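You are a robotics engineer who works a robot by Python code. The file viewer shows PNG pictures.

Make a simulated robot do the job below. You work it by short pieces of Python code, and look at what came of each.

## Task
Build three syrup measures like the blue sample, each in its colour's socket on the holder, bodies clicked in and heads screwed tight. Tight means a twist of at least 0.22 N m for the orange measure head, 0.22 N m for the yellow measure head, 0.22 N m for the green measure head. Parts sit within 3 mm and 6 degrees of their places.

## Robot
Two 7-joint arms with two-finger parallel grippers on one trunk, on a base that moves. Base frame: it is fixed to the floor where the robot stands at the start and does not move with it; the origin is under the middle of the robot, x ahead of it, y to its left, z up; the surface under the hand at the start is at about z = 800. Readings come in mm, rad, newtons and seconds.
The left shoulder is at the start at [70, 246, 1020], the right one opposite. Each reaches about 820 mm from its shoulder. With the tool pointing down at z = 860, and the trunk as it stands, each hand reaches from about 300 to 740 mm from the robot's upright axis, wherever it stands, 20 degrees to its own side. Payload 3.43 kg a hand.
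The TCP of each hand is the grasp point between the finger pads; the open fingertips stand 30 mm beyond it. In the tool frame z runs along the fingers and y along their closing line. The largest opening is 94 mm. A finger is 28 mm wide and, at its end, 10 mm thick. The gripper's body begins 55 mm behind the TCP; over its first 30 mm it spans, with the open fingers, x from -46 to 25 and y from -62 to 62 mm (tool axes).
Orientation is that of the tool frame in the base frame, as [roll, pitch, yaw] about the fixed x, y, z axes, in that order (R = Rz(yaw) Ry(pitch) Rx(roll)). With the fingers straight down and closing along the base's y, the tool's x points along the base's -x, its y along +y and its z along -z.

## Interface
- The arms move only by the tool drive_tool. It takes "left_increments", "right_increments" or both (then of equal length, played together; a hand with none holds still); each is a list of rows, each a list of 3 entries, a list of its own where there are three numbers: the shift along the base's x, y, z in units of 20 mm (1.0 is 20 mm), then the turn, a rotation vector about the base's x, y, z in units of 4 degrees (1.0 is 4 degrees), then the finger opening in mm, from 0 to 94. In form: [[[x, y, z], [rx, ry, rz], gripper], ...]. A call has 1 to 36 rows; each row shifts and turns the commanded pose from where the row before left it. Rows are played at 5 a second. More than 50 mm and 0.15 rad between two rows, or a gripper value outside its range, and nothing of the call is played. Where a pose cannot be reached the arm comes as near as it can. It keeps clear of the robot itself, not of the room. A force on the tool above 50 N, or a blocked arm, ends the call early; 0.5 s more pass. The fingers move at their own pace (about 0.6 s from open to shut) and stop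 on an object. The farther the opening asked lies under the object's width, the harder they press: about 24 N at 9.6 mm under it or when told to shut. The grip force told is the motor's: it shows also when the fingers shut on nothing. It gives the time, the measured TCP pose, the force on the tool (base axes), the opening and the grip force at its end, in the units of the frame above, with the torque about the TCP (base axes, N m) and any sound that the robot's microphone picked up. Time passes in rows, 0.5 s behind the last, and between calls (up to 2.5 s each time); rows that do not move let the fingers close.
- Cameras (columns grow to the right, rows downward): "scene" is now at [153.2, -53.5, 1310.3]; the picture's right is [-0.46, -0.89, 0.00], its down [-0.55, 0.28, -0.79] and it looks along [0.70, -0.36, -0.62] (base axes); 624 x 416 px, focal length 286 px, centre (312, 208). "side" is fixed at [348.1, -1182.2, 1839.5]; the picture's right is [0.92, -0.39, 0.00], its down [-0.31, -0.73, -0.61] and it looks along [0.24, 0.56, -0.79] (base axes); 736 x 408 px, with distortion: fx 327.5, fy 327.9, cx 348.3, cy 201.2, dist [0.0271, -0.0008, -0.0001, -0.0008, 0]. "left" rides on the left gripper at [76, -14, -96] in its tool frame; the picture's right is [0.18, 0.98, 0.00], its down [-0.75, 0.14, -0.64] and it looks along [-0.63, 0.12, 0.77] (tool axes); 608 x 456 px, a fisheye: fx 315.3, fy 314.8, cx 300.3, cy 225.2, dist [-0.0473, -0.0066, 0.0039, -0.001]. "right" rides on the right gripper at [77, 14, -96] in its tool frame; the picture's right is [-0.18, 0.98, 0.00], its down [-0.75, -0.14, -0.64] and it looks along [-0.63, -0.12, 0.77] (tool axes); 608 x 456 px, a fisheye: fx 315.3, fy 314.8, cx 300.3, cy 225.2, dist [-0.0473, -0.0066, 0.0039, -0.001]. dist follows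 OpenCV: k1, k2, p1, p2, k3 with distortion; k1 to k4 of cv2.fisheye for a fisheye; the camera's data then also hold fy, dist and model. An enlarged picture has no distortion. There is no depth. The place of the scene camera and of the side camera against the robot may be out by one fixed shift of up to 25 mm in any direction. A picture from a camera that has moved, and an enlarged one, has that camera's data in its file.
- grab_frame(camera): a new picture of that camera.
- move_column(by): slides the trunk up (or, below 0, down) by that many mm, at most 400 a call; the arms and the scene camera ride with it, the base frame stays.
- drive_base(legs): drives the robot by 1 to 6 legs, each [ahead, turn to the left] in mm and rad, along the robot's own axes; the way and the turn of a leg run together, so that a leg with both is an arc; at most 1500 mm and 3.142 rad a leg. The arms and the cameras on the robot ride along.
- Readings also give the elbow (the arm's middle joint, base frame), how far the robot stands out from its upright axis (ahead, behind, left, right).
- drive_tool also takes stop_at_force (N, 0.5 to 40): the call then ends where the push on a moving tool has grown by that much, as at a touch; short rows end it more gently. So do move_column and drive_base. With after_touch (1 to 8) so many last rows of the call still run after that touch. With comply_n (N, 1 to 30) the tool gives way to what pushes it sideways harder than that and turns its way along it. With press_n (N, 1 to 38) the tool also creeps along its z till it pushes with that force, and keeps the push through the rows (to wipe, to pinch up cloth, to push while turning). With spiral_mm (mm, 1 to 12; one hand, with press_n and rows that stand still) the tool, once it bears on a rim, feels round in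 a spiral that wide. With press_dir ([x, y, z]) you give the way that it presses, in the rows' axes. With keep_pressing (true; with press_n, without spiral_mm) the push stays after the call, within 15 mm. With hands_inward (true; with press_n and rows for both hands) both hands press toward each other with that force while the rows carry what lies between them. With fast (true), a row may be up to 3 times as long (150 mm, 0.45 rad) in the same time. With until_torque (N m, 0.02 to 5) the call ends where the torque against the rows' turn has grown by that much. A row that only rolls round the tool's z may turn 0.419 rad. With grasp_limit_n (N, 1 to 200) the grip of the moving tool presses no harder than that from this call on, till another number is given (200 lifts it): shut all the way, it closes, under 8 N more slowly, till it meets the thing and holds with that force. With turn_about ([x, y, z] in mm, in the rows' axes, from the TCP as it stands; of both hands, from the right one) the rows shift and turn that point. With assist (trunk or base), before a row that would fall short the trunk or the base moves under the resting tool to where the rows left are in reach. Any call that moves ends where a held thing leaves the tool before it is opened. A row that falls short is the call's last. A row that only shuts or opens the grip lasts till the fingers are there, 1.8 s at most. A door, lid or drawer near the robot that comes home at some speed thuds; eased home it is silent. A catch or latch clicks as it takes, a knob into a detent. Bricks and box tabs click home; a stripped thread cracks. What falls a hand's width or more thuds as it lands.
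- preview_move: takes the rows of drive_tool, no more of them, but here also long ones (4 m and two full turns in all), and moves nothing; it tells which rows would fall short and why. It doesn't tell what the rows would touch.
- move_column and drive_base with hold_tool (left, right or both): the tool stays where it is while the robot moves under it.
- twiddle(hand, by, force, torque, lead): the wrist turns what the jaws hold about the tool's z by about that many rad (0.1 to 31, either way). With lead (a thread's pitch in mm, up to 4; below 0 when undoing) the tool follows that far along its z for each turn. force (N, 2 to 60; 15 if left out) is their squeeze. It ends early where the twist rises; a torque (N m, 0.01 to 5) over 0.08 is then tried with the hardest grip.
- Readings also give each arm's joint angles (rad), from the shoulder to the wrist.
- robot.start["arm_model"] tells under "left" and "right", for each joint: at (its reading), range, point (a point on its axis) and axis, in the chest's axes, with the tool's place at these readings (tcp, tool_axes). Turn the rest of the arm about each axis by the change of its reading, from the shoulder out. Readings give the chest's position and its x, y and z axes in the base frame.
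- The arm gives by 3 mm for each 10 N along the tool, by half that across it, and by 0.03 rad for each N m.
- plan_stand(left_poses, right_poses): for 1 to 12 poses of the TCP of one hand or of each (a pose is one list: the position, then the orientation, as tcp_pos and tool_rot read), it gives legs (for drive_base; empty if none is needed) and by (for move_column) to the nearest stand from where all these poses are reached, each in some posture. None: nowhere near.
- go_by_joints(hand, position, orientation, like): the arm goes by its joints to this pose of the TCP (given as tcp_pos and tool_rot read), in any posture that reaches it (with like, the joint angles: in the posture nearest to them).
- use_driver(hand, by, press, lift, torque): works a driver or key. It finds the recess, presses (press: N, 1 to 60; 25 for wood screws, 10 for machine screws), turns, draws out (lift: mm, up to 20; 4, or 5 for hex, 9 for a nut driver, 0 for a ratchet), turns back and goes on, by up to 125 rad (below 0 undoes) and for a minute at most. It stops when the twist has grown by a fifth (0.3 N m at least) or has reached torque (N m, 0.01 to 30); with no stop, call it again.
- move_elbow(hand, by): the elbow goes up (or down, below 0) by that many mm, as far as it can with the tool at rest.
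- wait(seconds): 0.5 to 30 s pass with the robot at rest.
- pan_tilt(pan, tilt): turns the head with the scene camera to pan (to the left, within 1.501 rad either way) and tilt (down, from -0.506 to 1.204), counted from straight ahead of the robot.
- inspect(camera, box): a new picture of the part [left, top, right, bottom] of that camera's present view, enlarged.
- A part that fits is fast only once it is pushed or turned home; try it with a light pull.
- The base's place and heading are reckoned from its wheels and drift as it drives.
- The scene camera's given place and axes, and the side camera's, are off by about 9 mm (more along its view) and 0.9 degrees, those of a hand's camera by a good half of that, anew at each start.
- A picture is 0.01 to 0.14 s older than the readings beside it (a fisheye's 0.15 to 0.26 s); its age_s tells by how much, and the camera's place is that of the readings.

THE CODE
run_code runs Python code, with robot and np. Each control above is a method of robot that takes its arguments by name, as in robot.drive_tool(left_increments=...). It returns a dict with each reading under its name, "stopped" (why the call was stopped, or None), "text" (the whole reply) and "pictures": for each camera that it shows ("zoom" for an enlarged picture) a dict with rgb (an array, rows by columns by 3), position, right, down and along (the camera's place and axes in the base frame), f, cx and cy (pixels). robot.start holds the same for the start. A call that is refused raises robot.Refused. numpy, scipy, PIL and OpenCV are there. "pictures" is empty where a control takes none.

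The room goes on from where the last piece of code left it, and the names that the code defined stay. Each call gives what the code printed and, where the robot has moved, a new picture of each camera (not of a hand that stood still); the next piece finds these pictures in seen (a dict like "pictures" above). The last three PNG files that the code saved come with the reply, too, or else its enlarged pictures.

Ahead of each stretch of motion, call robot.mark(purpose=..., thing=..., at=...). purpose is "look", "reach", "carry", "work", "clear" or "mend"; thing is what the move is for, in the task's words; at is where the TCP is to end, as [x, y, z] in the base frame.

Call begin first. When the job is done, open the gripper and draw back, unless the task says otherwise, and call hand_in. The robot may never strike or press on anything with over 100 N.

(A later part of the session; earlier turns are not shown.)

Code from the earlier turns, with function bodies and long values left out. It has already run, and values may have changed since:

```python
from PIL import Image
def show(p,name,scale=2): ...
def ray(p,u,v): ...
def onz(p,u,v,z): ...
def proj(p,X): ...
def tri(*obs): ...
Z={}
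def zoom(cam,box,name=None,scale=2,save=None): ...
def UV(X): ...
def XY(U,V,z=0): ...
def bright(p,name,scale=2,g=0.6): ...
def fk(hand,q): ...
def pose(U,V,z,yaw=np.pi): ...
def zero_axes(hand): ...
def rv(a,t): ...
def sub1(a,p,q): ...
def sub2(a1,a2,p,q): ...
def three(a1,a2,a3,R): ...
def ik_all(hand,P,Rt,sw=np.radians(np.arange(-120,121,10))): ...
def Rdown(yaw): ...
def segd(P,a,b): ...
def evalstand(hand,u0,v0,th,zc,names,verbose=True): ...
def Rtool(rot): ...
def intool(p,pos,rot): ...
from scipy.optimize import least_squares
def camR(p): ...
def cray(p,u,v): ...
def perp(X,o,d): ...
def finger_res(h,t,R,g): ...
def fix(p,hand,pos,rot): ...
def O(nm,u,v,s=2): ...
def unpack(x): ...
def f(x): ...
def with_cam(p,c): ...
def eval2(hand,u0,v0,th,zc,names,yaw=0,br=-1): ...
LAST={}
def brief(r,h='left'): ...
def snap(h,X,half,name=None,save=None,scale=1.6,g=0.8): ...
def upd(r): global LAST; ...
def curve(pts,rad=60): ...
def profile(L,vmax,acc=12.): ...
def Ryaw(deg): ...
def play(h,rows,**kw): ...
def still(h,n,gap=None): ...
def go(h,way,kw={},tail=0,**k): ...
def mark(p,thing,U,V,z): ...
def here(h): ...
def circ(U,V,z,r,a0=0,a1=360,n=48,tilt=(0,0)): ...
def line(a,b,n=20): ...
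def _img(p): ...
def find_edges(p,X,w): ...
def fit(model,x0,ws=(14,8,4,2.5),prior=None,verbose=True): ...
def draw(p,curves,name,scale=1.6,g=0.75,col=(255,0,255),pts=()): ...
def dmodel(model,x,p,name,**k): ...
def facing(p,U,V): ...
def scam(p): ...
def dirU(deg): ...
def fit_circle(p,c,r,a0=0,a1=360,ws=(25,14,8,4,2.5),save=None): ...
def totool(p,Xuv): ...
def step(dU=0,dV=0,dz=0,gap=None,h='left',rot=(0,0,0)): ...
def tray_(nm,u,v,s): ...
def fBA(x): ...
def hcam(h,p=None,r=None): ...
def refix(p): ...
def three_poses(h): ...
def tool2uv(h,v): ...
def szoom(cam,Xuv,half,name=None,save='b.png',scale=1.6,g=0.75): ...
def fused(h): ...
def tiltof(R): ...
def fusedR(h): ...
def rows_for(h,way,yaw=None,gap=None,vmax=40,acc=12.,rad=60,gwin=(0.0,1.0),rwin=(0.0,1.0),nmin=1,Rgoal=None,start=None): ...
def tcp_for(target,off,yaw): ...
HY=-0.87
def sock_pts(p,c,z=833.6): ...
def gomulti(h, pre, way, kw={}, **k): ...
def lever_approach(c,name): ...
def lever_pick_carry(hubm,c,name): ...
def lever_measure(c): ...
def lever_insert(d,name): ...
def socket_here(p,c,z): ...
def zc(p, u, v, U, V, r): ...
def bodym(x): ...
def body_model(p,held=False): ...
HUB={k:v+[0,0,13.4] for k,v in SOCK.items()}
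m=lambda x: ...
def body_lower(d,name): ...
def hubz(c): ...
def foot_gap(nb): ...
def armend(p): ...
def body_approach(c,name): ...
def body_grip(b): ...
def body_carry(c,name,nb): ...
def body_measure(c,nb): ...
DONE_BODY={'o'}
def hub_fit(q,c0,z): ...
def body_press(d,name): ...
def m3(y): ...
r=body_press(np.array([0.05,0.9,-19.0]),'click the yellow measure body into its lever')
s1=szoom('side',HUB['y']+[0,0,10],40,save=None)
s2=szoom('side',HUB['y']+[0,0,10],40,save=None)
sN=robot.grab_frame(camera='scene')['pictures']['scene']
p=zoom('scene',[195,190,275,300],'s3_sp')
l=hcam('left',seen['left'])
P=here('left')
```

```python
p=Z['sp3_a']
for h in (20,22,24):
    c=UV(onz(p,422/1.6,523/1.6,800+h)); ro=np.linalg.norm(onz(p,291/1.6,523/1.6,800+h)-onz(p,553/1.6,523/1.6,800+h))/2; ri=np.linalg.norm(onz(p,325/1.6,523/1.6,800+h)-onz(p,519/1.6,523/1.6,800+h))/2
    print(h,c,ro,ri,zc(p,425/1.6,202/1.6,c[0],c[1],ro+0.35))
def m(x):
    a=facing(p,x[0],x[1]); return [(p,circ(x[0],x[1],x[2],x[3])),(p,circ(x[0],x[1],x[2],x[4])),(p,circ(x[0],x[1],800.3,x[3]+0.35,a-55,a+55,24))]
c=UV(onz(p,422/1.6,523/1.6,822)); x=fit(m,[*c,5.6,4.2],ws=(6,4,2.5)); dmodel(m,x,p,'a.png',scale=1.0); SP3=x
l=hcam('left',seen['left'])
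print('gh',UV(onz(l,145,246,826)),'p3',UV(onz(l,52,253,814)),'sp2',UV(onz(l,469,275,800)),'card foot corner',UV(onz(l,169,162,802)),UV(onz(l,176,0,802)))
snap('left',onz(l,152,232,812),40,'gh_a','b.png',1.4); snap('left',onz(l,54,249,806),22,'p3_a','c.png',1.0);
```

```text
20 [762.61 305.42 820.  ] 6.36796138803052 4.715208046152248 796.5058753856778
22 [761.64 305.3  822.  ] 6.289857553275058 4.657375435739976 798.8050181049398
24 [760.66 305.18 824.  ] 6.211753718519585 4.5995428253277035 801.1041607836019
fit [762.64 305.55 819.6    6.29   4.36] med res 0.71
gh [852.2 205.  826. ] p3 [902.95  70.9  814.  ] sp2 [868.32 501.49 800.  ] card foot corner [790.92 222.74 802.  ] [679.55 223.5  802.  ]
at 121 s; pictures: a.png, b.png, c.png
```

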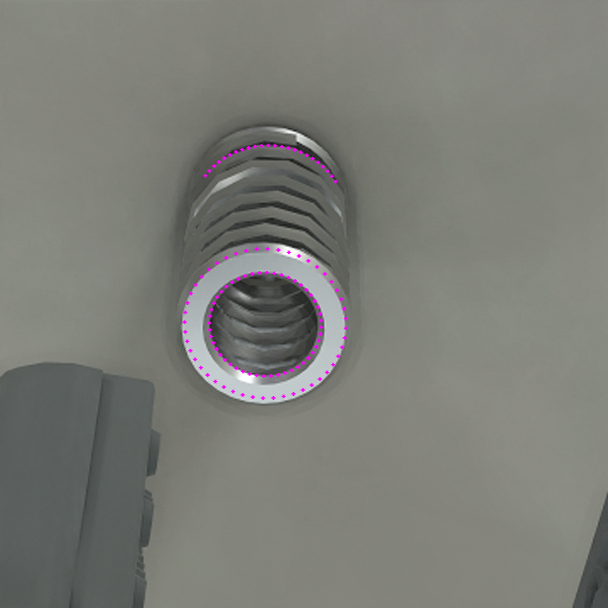

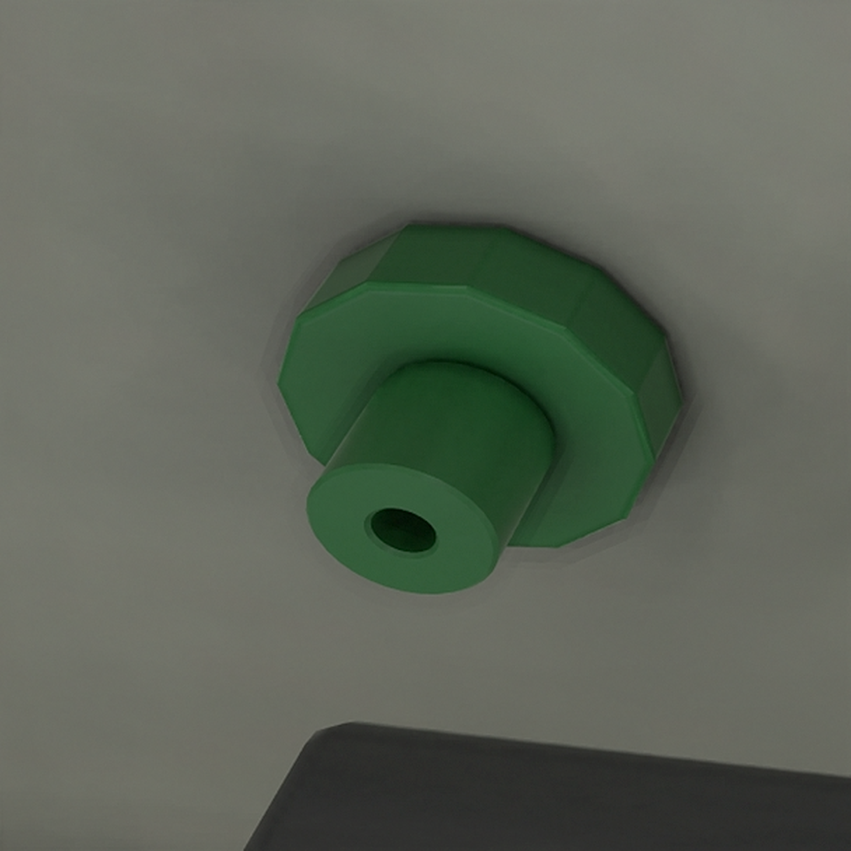

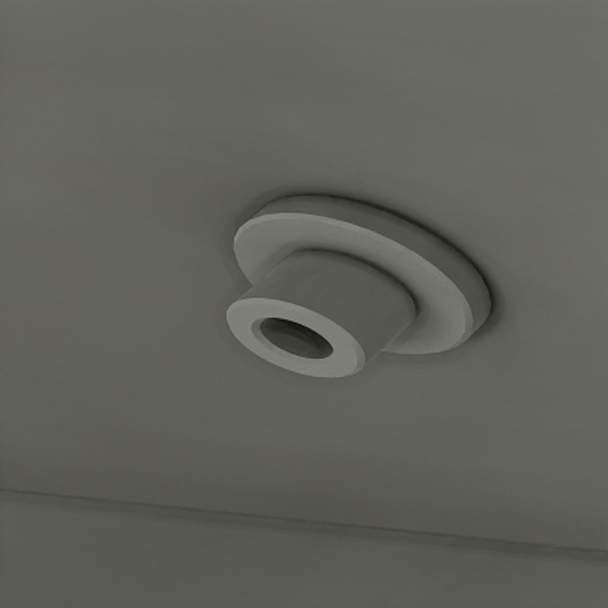

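```python
def spring_model(p,held=False):
    def m(x):
        u,v,z=x[:3]; tl=(x[3],x[4]) if len(x)>3 else (0,0); a=facing(p,u,v)
        def C(dz,r,a0=0,a1=360,n=40): return (p,circ(u+tl[0]*dz,v+tl[1]*dz,z+dz,r,a0,a1,n,tilt=tl))
        if held: return [C(0,6.22,a-50,a+50,16),C(0,6.22,a+130,a+230,16),C(0,4.6),C(-23.3,6.55,a-50,a+50,24)]
        return [C(0,6.22),C(0,4.6),C(-23.3,6.55,a-55,a+55,24)]
    return m
ROD={k:v+[0,0,32+60] for k,v in HUB.items()}
def rod_fit(h,c,guess=None,save='b.png',rise=0):
    b=(ROD[c] if guess is None else guess)-[0,0,60.12]
    p=snap(h,XY(*(b+[0,0,28])),46); m=body_model(p)
    x=fit(m,np.r_[b,0,0],ws=(30,20,12,6,3),prior=lambda x:[x[3]/0.02,x[4]/0.02],verbose=False)
    tip=x[:3]+60.12*np.array([x[3],x[4],1]); print('flange',x[:3],'lean deg',np.degrees(x[3:]),'tip',tip)
    globals()['pr']=p
    return x,tip,dmodel(m,x,p,save,scale=1.0)
def spring_pick_carry(top,c,name,via):
    g=tcp_for(top,[0,0,16],HY)
    rows=rows_for('left',[g+[0,0,20],g],gap=21,vmax=14,acc=7,rad=12)+[step(gap=16),step(gap=12),step(gap=8),step(gap=8)]
    play('left',rows); assert 10<LAST['left_finger_gap']<15
    t=tcp_for(ROD[c]+[0,0,22],[0,0,39.5],HY); P=here('left')
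    mark('carry',name,*(t-[0,0,70]))
    go('left',[(P[0],P[1]+via[0],via[1])]+via[2]+[(t[0]+5,t[1]+8,1035),t],yaw=HY,vmax=42,rad=50)
    return spring_measure(c)
def spring_measure(c,h='left'):
    s0=tool2uv(h,[0,0,16]); p=snap(h,XY(*(s0-[0,0,10])),22); m=spring_model(p,True)
    s=fit(m,np.r_[s0,0,0],ws=(25,14,8,4,2.5),prior=lambda x:[x[3]/0.02,x[4]/0.02]); i1=dmodel(m,s,p,None,scale=1.0)
    bot=s[:3]-23.5*np.array([s[3],s[4],1]); print('spring in tool',totool(p,s[:3]),np.degrees(s[3:]),'bottom',bot)
    x,tip,i2=rod_fit(h,c,save=None); Image.fromarray(np.hstack([i1,i2])).save('a.png'); print('move',tip-bot); return s,bot,x,tip
s,bot,xr,tip=spring_pick_carry(np.array([760.9,305.2,823.5]),'g','spring for the green measure',(14,1030,[(610,235,1035)]))
```

```text
stopped: None | t 124.0 | UV [760.33 305.57 841.4 ] rot [3.141, 0.005, 2.784] F [0.0, -0.2, 0.7] T [-0.01, -0.03, 0.02] gap 12.8 grip 11.0 q [1.361, 1.389, 1.56, 1.738, -1.162, -1.627, 1.19] chest 1118.1
    ["left joints allow a turn about the tool's z of: [4.189, -1.745]"]
stopped: None | t 129.0 | UV [ 515.35 -158.54 1000.2 ] rot [-3.139, -0.001, 2.784] F [0.3, 0.3, 0.2] T [0.0, 0.0, 0.0] gap 12.7 grip 11.0 q [1.709, 0.119, 1.637, 1.637, -0.759, -2.012, 2.543] chest 1120.0
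    ["left joints allow a turn about the tool's z of: [6.109, -1.396]"]
fit [ 518.15 -158.49  981.33   -0.03   -0.04] med res 0.65
spring in tool [-2.82  0.15 18.87] [-2.   -2.51] bottom [ 518.97 -157.46  957.83]
flange [ 515.53 -157.92  879.89] lean deg [0.16 0.21] tip [ 515.7  -157.69  940.01]
move [ -3.27  -0.23 -17.81]
at 129 s; pictures: scene, left, side, a.png
```

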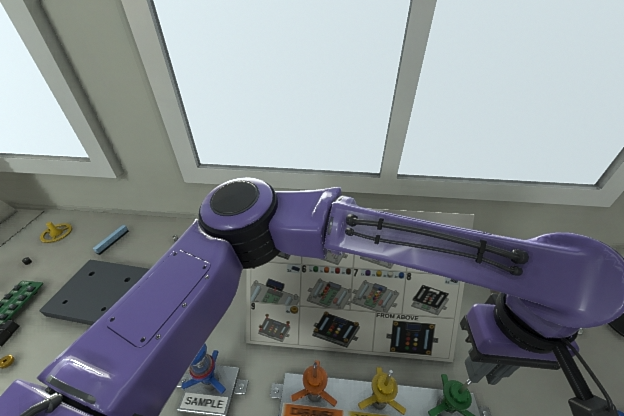

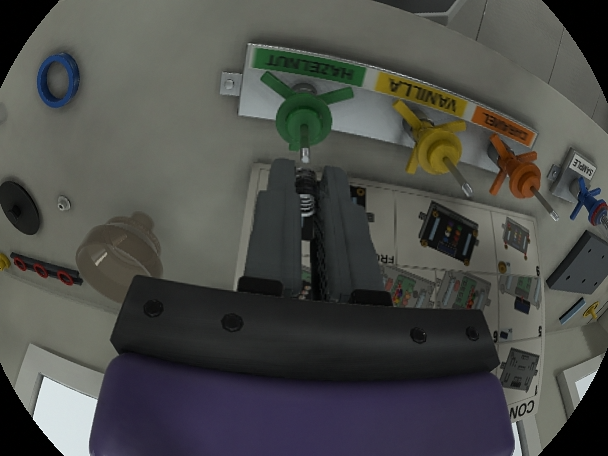

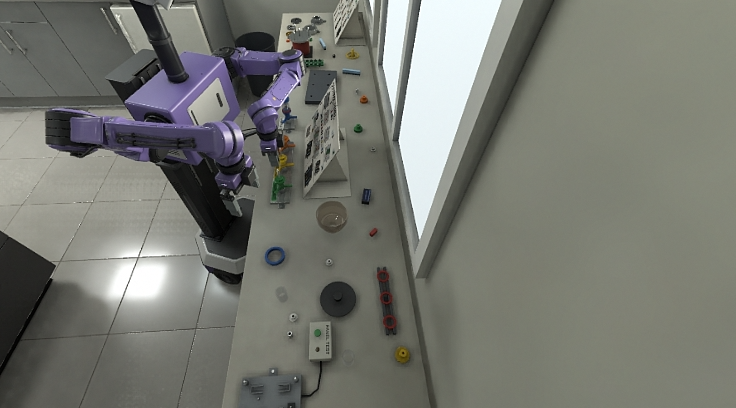

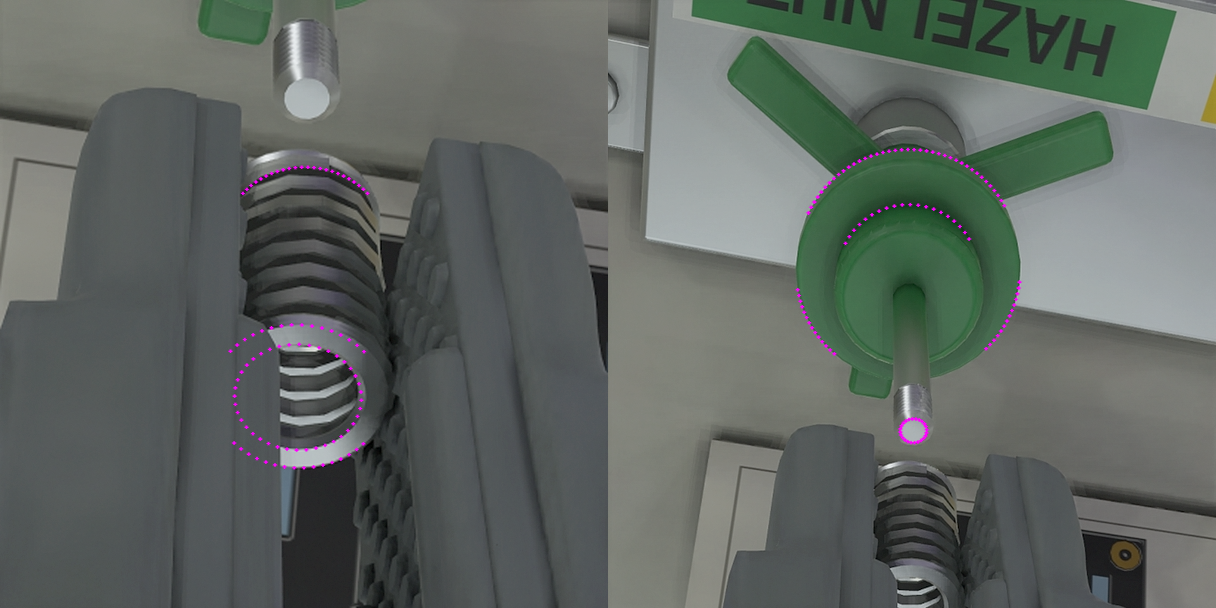

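```python
def tcirc(p,x,y,z,r,a0=0,a1=360,n=30):
    t=np.radians(np.linspace(a0,a1,n,endpoint=(a1-a0)<360)); Q=np.stack([x+r*np.cos(t),y+r*np.sin(t),z+0*t],1)
    return p['tcp']+Q@Rtool(p['rot']).T
def held_spring(h,x0=(0,16.5),L=None):
    s0=tool2uv(h,[0,0,16]); p=snap(h,XY(*(s0-[0,0,10])),22); sg=1 if h=='left' else -1
    def m(x):
        y=0.05; Ls=x[2] if L is None else L
        return [(p,tcirc(p,x[0],y,x[1],6.22,-22*sg,200*sg,40)),(p,tcirc(p,x[0],y,x[1],4.6,-25*sg,205*sg,40)),(p,tcirc(p,x[0],y,x[1]+Ls-0.3,6.55,-50*sg,35*sg,24))]
    # start from the clear outer edges: search the top ring first, then the bottom
    x=fit(lambda x:m(np.r_[x,24])[:2],x0,ws=(14,8,4,2.5),prior=lambda x:[(x[0]-x0[0])/0.5,(x[1]-x0[1])/0.7])
    return p,m,x
p,m,x=held_spring('left')
o,d=ray(p,310,150); q=intool(p,p['tcp'],p['rot']); o,d=ray(q,310,150); t=(x[0]+6.45-o[0])/d[0]; print('bottom z',o+t*d)
dmodel(m,np.r_[x,(o+t*d)[2]-x[1]+0.3],p,'a.png',scale=1.4)
```

```text
fit [-1.29 16.8 ] med res 0.39
bottom z [ 5.16 -0.17 41.  ]
at 129 s; pictures: a.png
```

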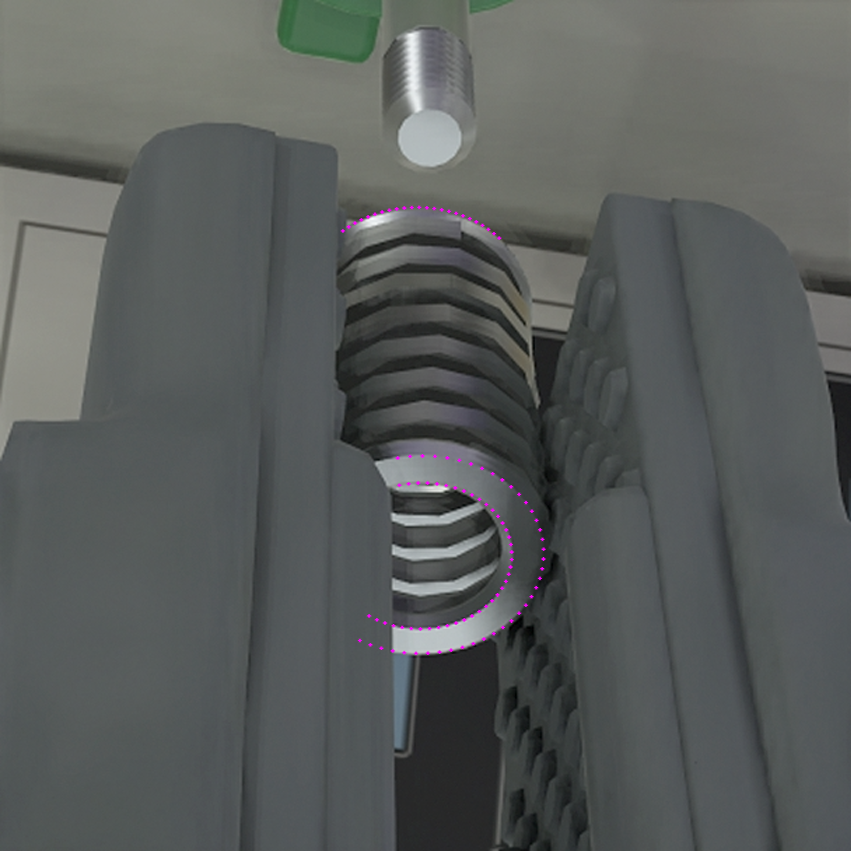

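```python
def slide_on(h,bot,tip,seat,thing,clear=0.5,force=4,v=5.0):
    # bot: part's bottom centre now; tip: rod tip; seat: where the bottom is to end
    P=here(h); d1=tip+[0,0,3]-bot; d2=seat+[0,0,clear]-bot
    mark('carry',thing,*(P+d2))
    n1=max(2,int(np.ceil(-d1[2]/v))); w=np.linspace(1,0.2,n1); w/=w.sum()
    rows=[step(d1[0]*w[i],d1[1]*w[i],d1[2]/n1,h=h) for i in range(n1)]
    rest=d2-d1; zs=[3,3,3]; left=-rest[2]-9-4; n=max(1,int(np.ceil(left/v))); zs+=[left/n]*n+[2.5,1.5]
    rows+=[step(rest[0]*z/-rest[2],rest[1]*z/-rest[2],-z,h=h) for z in zs]
    r=play(h,rows,stop_at_force=force); print('went',here(h)-P,'planned',d2); return r
bot=tool2uv('left',[-1.1,0.05,40.7])
r=slide_on('left',bot,tip,xr[:3]+[0,0,10],'spring onto the green rod')
snap('left',XY(*tool2uv('left',[0,0,25])),35,None,'a.png',1.3);
szoom('side',HUB['g']+[0,0,50],40,save='c.png',scale=1.1);
```

```text
stopped: stopped in row 17 (left hand): the force on the tool changed by as much as was asked; the commanded pose now lies on the row's line, as far along as the tool got | t 133.2 | UV [ 514.36 -158.15  932.2 ] rot [-3.14, -0.001, 2.786] F [0.5, -0.8, 0.7] T [0.02, -0.03, 0.0] gap 12.7 grip 11.6 q [1.571, 0.126, 1.587, 1.665, -0.942, -1.932, 2.513] chest 1116.0
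    ["left joints allow a turn about the tool's z of: [5.934, -1.222]", "stopped in row 17 (left hand): the force on the tool changed by as much as was asked; the commanded pose now lies on the row's line, as far along as the tool got"]
went [ -0.99   0.39 -68.  ] planned [ -0.87   0.7  -69.1 ]
at 133 s; pictures: scene, left, side, a.png, c.png
```

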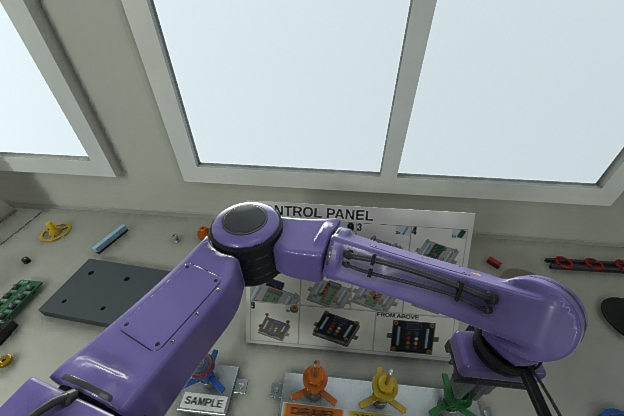

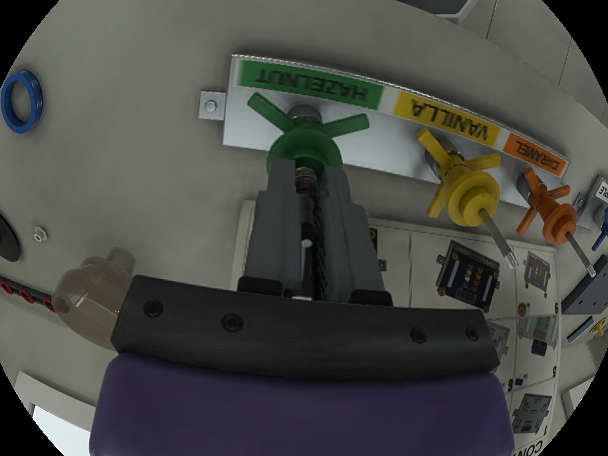

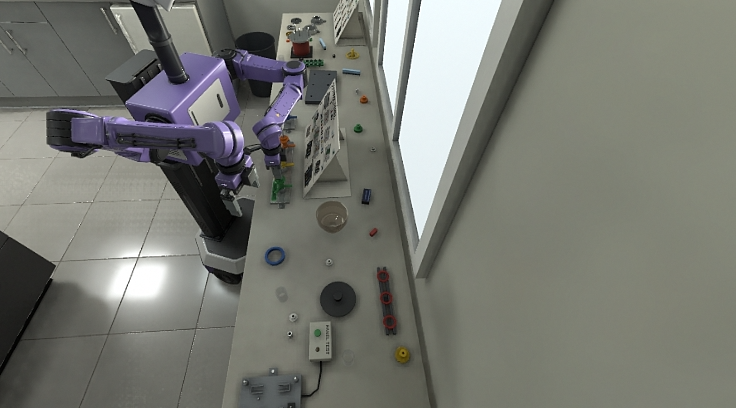

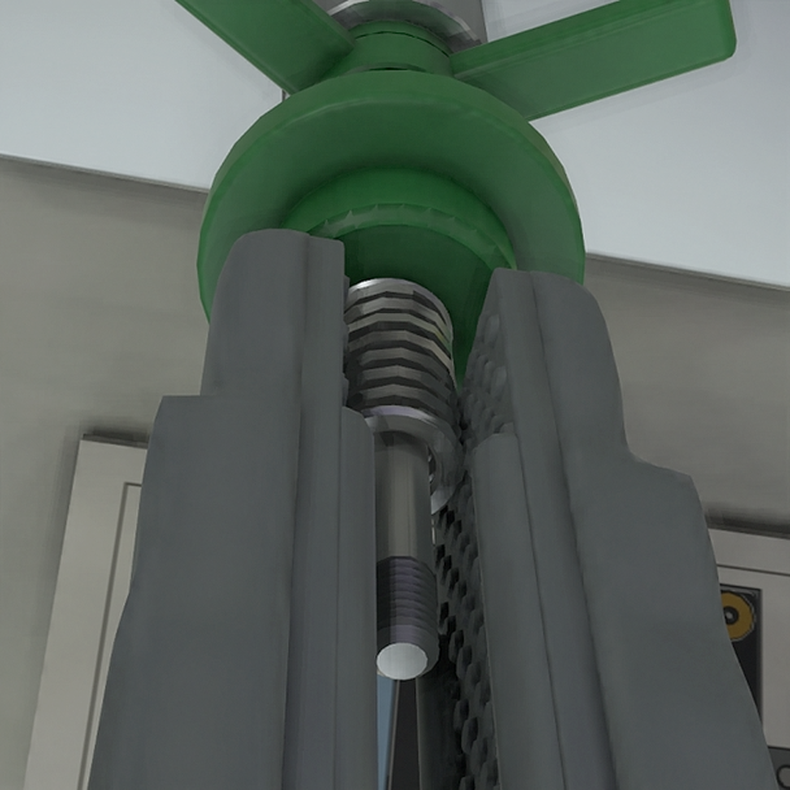

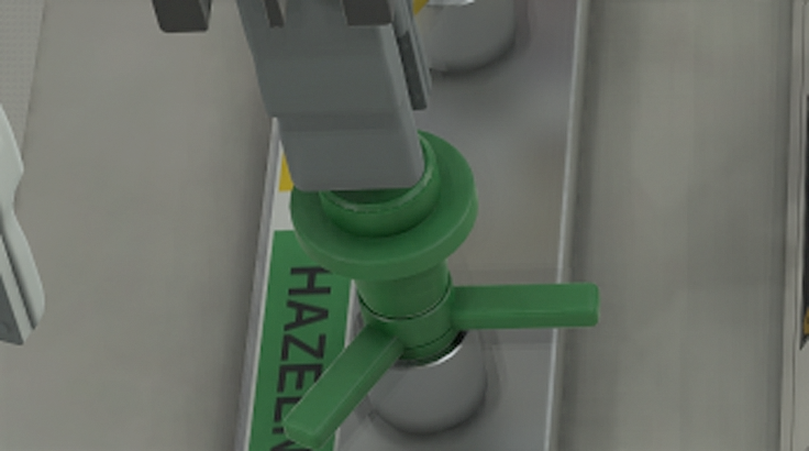

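```python
p=Z['L1_full']; bright(p,'a.png',2,0.8)
sN2=dict(sN); sN2['position']=sN['position']+XY(12,11,0)
X,e=tri((p,571,194),(sN2,184,183)); print('frame corner left',UV(X),e)
X,e=tri((p,36,263),(sN2,622,207)); print('frame corner right?',UV(X),e)
for u,v in [(150,204),(300,181),(450,160)]: print('wall foot',UV(onz(p,u,v,800)))
q=zoom('side',[370,100,470,300]); bright(q,'b.png',1.5,0.8)
```

```text
frame corner left [968.59 480.04 939.09] [0.96 0.96]
frame corner right? [ 944.33 -649.5   953.01] [1.78 1.78]
wall foot [ 953.44 -350.3   800.  ]
wall foot [963.21 -35.98 800.  ]
wall foot [958.89 251.6  800.  ]
at 133 s; pictures: a.png, b.png
```

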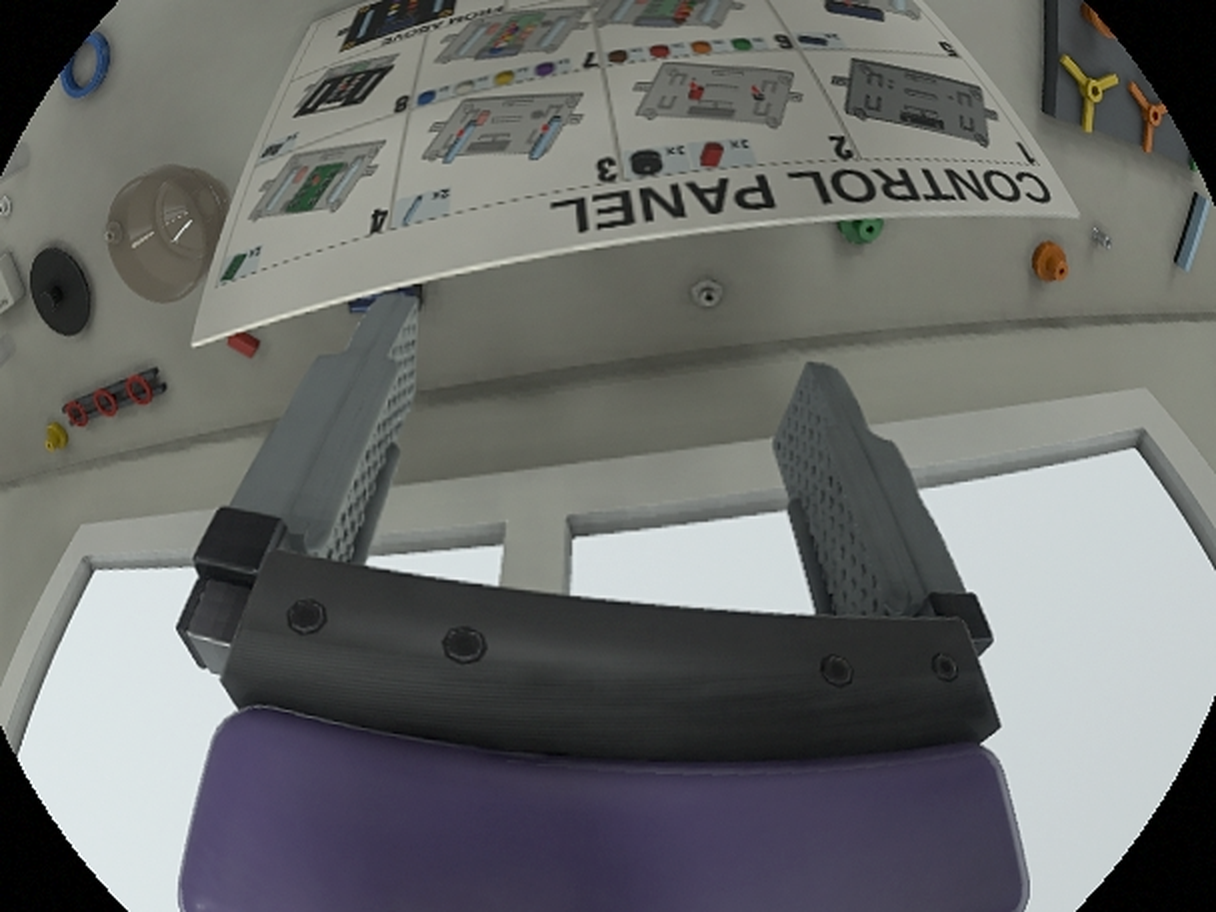

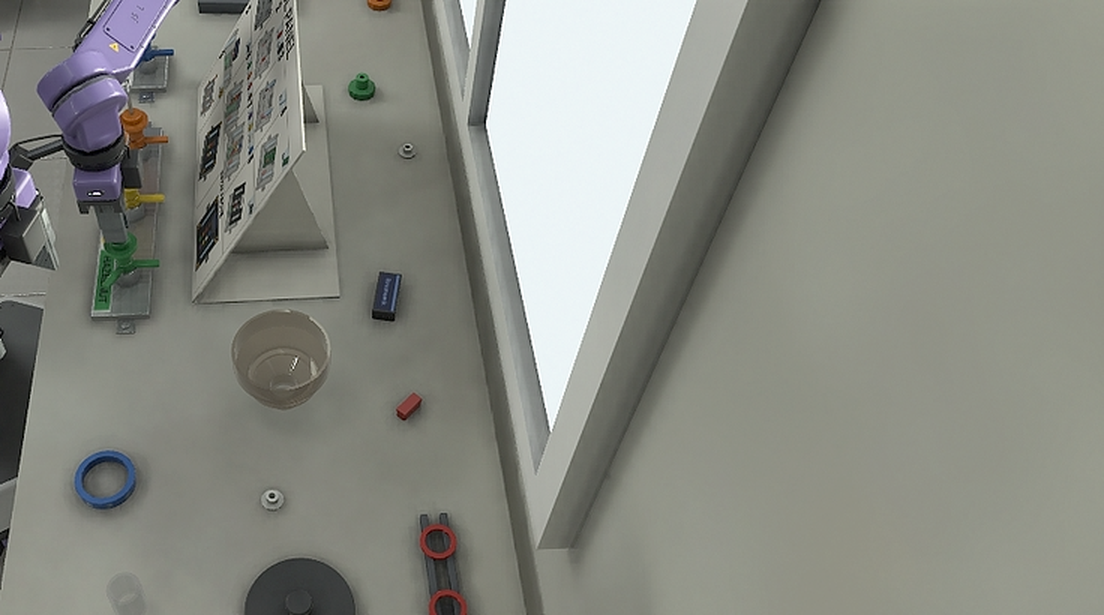

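```python
mark('clear','spring on the green rod',*(here('left')+[0,0,60]))
play('left',still('left',1,28))
P=here('left')
mark('reach','spring near the orange head',868,501,840)
go('left',[(P[0],P[1],1025),(610,230,1030),(850,480,1000),(868,501,940),(868,501,885)],yaw=HY,gap=28,vmax=45,rad=45)
print(UV(LAST['left_elbow']))
p=snap('left',XY(868,501,812),22,'sp2_a'); m=spring_model(p)
bright(p,'b.png',1.0)
l=hcam('left',seen['left']); snap('left',XY(897,420,812),38,'oh_a','c.png',1.4);
```

```text
stopped: None | t 133.5 | UV [ 514.52 -158.31  931.9 ] rot [-3.14, 0.001, 2.786] F [-0.5, 0.1, 0.0] T [0.0, 0.01, 0.01] gap 27.6 grip 0.1 q [1.571, 0.126, 1.587, 1.665, -0.942, -1.932, 2.513] chest 1116.0
    ["left joints allow a turn about the tool's z of: [5.934, -1.222]"]
stopped: None | t 139.1 | UV [867.55 502.03 886.1 ] rot [-3.14, -0.003, 2.786] F [-0.4, 0.7, -0.1] T [-0.02, -0.01, -0.01] gap 27.6 grip 0.0 q [1.45, 1.203, 1.614, 0.808, -0.988, -1.806, 0.517] chest 1115.6
    ["left joints allow a turn about the tool's z of: [3.491, -2.443]"]
[ 534.38  461.83 1101.5 ]
at 139 s; pictures: scene, left, side, b.png, c.png
```

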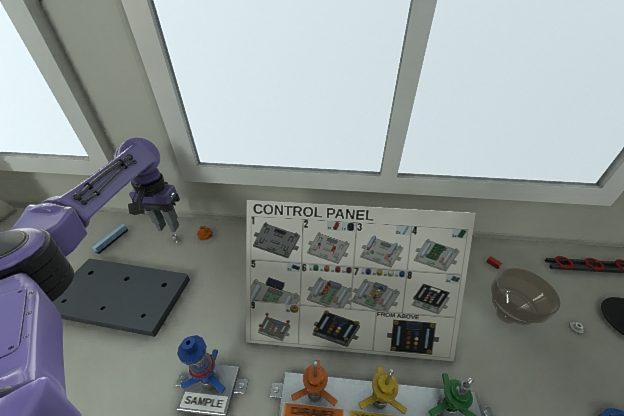

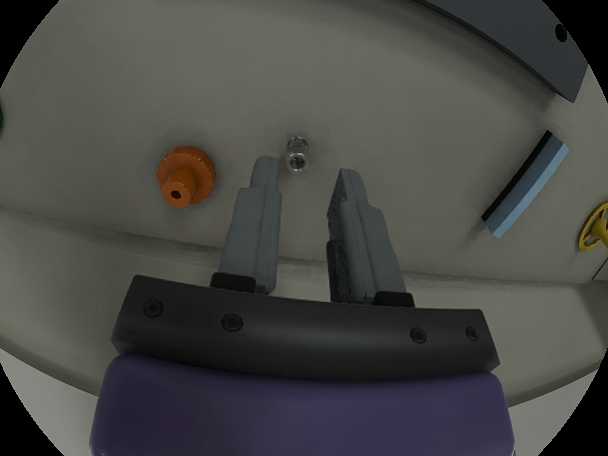

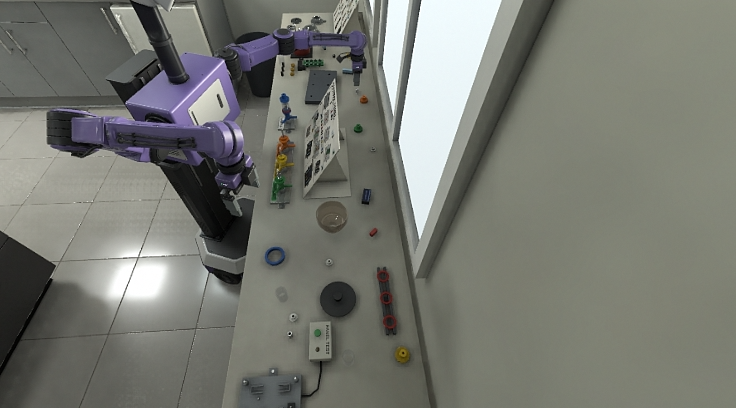

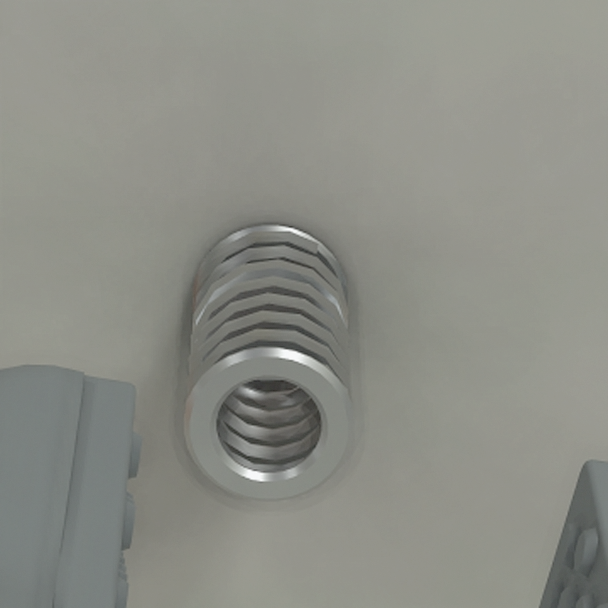

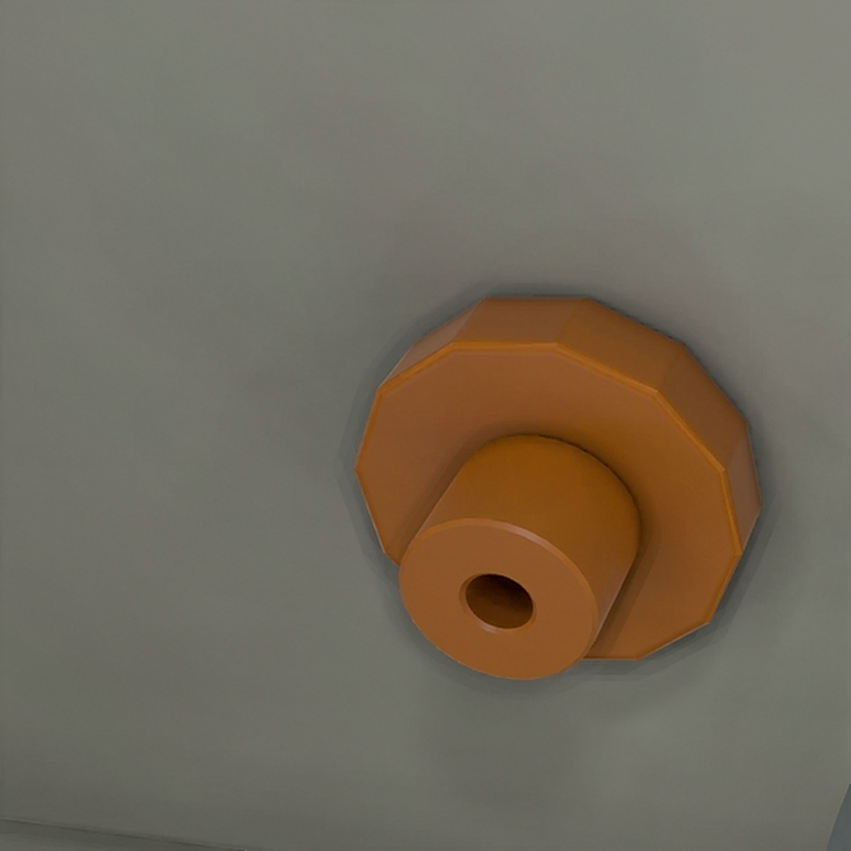

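```python
p=Z['sp2_a']
def spring_model(p):
    def m(x):
        u,v,z=x[:3]; a=facing(p,u,v)
        return [(p,circ(u,v,z-0.4,4.2,a+100,a+260,24)),(p,circ(u,v,z,4.6,a-80,a+80,24)),(p,circ(u,v,z,6.22,a-50,a+50,16)),(p,circ(u,v,z-23.7,6.5,a-55,a+55,24))]
    return m
c=UV(onz(p,269,425,824.5)); m=spring_model(p); x=fit(m,c,ws=(6,4,2.5),prior=lambda x:[(x[2]-824.5)/0.4]); dmodel(m,x,p,'a.png',scale=1.0); SP2=x
p=Z['oh_a']
top=[(388,555),(355,470),(381,392),(452,346),(556,346),(657,391),(724,468),(739,553),(710,624),(638,659)]; botv={3:(484,298),4:(587,298),5:(684,343),6:(748,421),7:(762,508)}
def fh(x):
    U,V,R_,a0,h,H=x; res=[]
    for i,(u,v) in enumerate(top):
        a=np.radians(a0-30*i); res+=list(proj(p,XY(U+R_*np.cos(a),V+R_*np.sin(a),800.5+h))-np.array([u,v])/1.4)
        if i in botv: res+=list(proj(p,XY(U+R_*np.cos(a),V+R_*np.sin(a),800.8))-np.array(botv[i])/1.4)
    res+=list(proj(p,XY(U,V,800.5+H))-np.array([498,600])/1.4); return res
s=least_squares(fh,[897,425,22,-60,10,28]); print(s.x,np.abs(s.fun).max()); OH=s.x
z=800.5+s.x[5]; print('boss r',np.linalg.norm(onz(p,400/1.4,585/1.4,z)-onz(p,498/1.4,600/1.4,z)),'hole r',np.linalg.norm(onz(p,466/1.4,595/1.4,z)-onz(p,498/1.4,600/1.4,z)))
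```

```text
fit [872.14 498.96 824.23] med res 0.40
[901.69 426.52  20.79 -65.28  11.33  29.03] 3.178756115529154
boss r 9.737592296849368 hole r 3.1923655816306873
at 139 s; pictures: a.png
```

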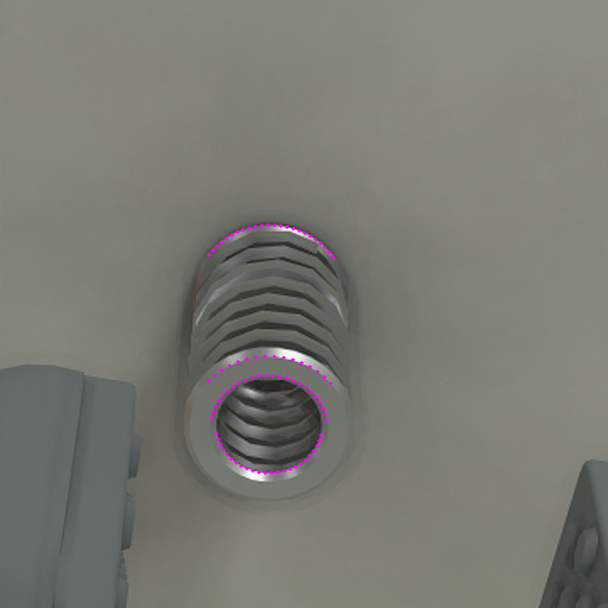

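```python
def spring_measure(c,h='left'):
    p,m,x=held_spring(h); i1=dmodel(m,np.r_[x,24.2],p,None,scale=1.0)
    bot=tool2uv(h,[x[0],0.05,x[1]+24]); xr,tip,i2=rod_fit(h,c,save=None); Image.fromarray(np.hstack([i1,i2])).save('a.png'); print('move',tip-bot); return x,bot,xr,tip
s,bot,xr,tip=spring_pick_carry(SP2,'o','spring for the orange measure',(0,1000,[(700,350,1030),(600,215,1035)]))
```

```text
stopped: None | t 141.6 | UV [873.34 498.89 840.5 ] rot [-3.139, -0.008, 2.783] F [0.1, 0.9, 0.0] T [0.01, 0.0, 0.02] gap 12.3 grip 11.0 q [1.299, 1.122, 1.709, 0.693, -1.042, -1.703, 0.428] chest 1117.7
    ["left joints allow a turn about the tool's z of: [3.491, -2.618]"]
stopped: None | t 146.4 | UV [516.31  71.46 998.9 ] rot [-3.139, 0.003, 2.785] F [0.6, -0.1, 0.8] T [0.01, 0.01, 0.06] gap 12.2 grip 11.5 q [1.702, 0.941, 1.717, 2.398, -0.634, -2.073, 2.525] chest 1117.2
    ["left joints allow a turn about the tool's z of: [6.109, -1.396]"]
fit [ 0.83 15.78] med res 0.37
flange [517.19  71.57 877.85] lean deg [0.09 0.22] tip [517.28  71.8  937.97]
move [  1.68   0.39 -21.15]
at 146 s; pictures: scene, left, side, a.png
```

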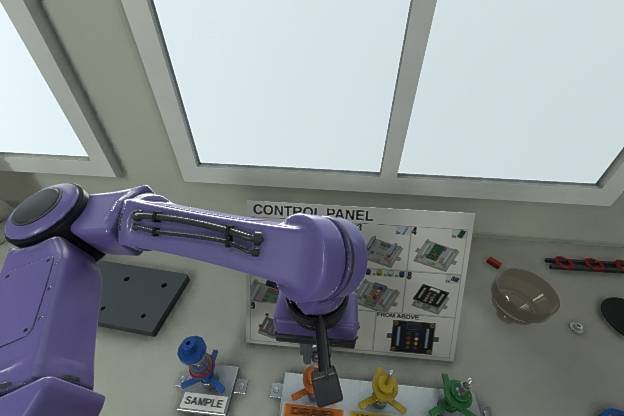

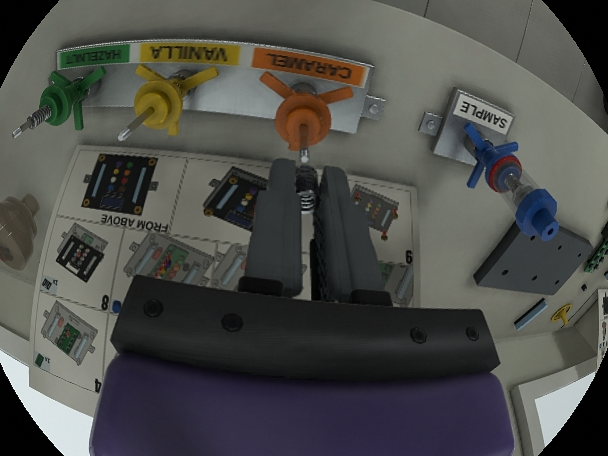

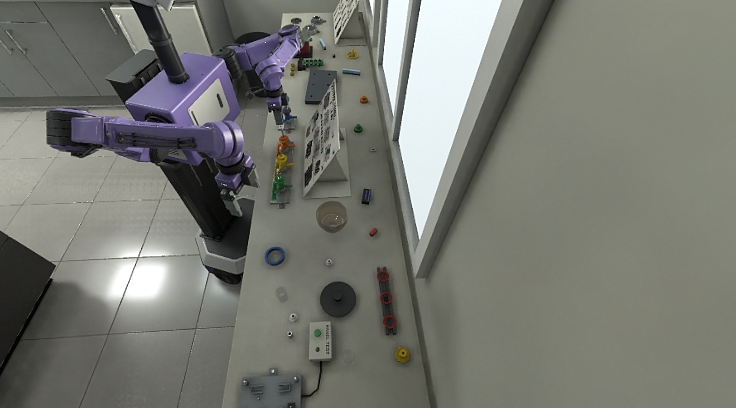

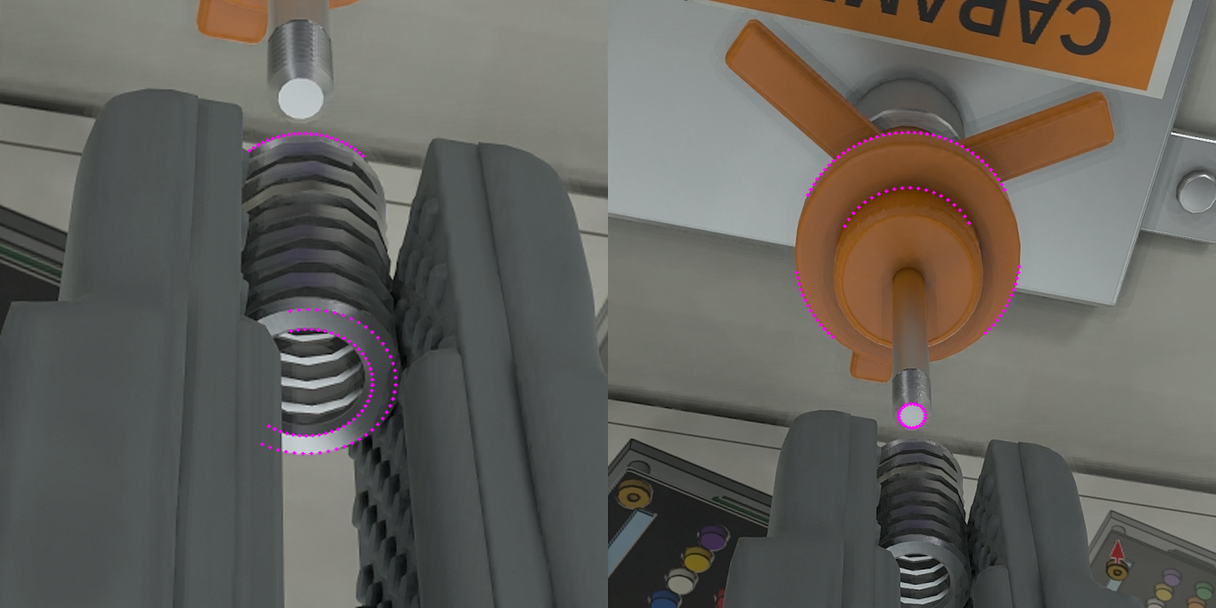

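```python
snap('left',XY(521,268,925),50,'sample_d','b.png',1.6)
r=slide_on('left',bot+[0.2,0,0],tip,xr[:3]+[0,0,10],'spring onto the orange rod',clear=1.0)
snap('left',XY(*tool2uv('left',[0,0,25])),35,None,'a.png',1.0);
```

```text
stopped: stopped in row 17 (left hand): the force on the tool changed by as much as was asked; the commanded pose now lies on the row's line, as far along as the tool got | t 150.5 | UV [518.2   72.13 932.2 ] rot [-3.139, 0.001, 2.785] F [0.5, 0.0, 1.6] T [0.0, 0.0, -0.03] gap 12.2 grip 11.0 q [1.503, 0.955, 1.655, 2.429, -0.927, -1.977, 2.47] chest 1114.9
    ["left joints allow a turn about the tool's z of: [5.934, -0.698]", "stopped in row 17 (left hand): the force on the tool changed by as much as was asked; the commanded pose now lies on the row's line, as far along as the tool got"]
went [  1.88   0.67 -66.7 ] planned [  1.39   0.15 -70.27]
at 150 s; pictures: scene, left, side, b.png, a.png
```

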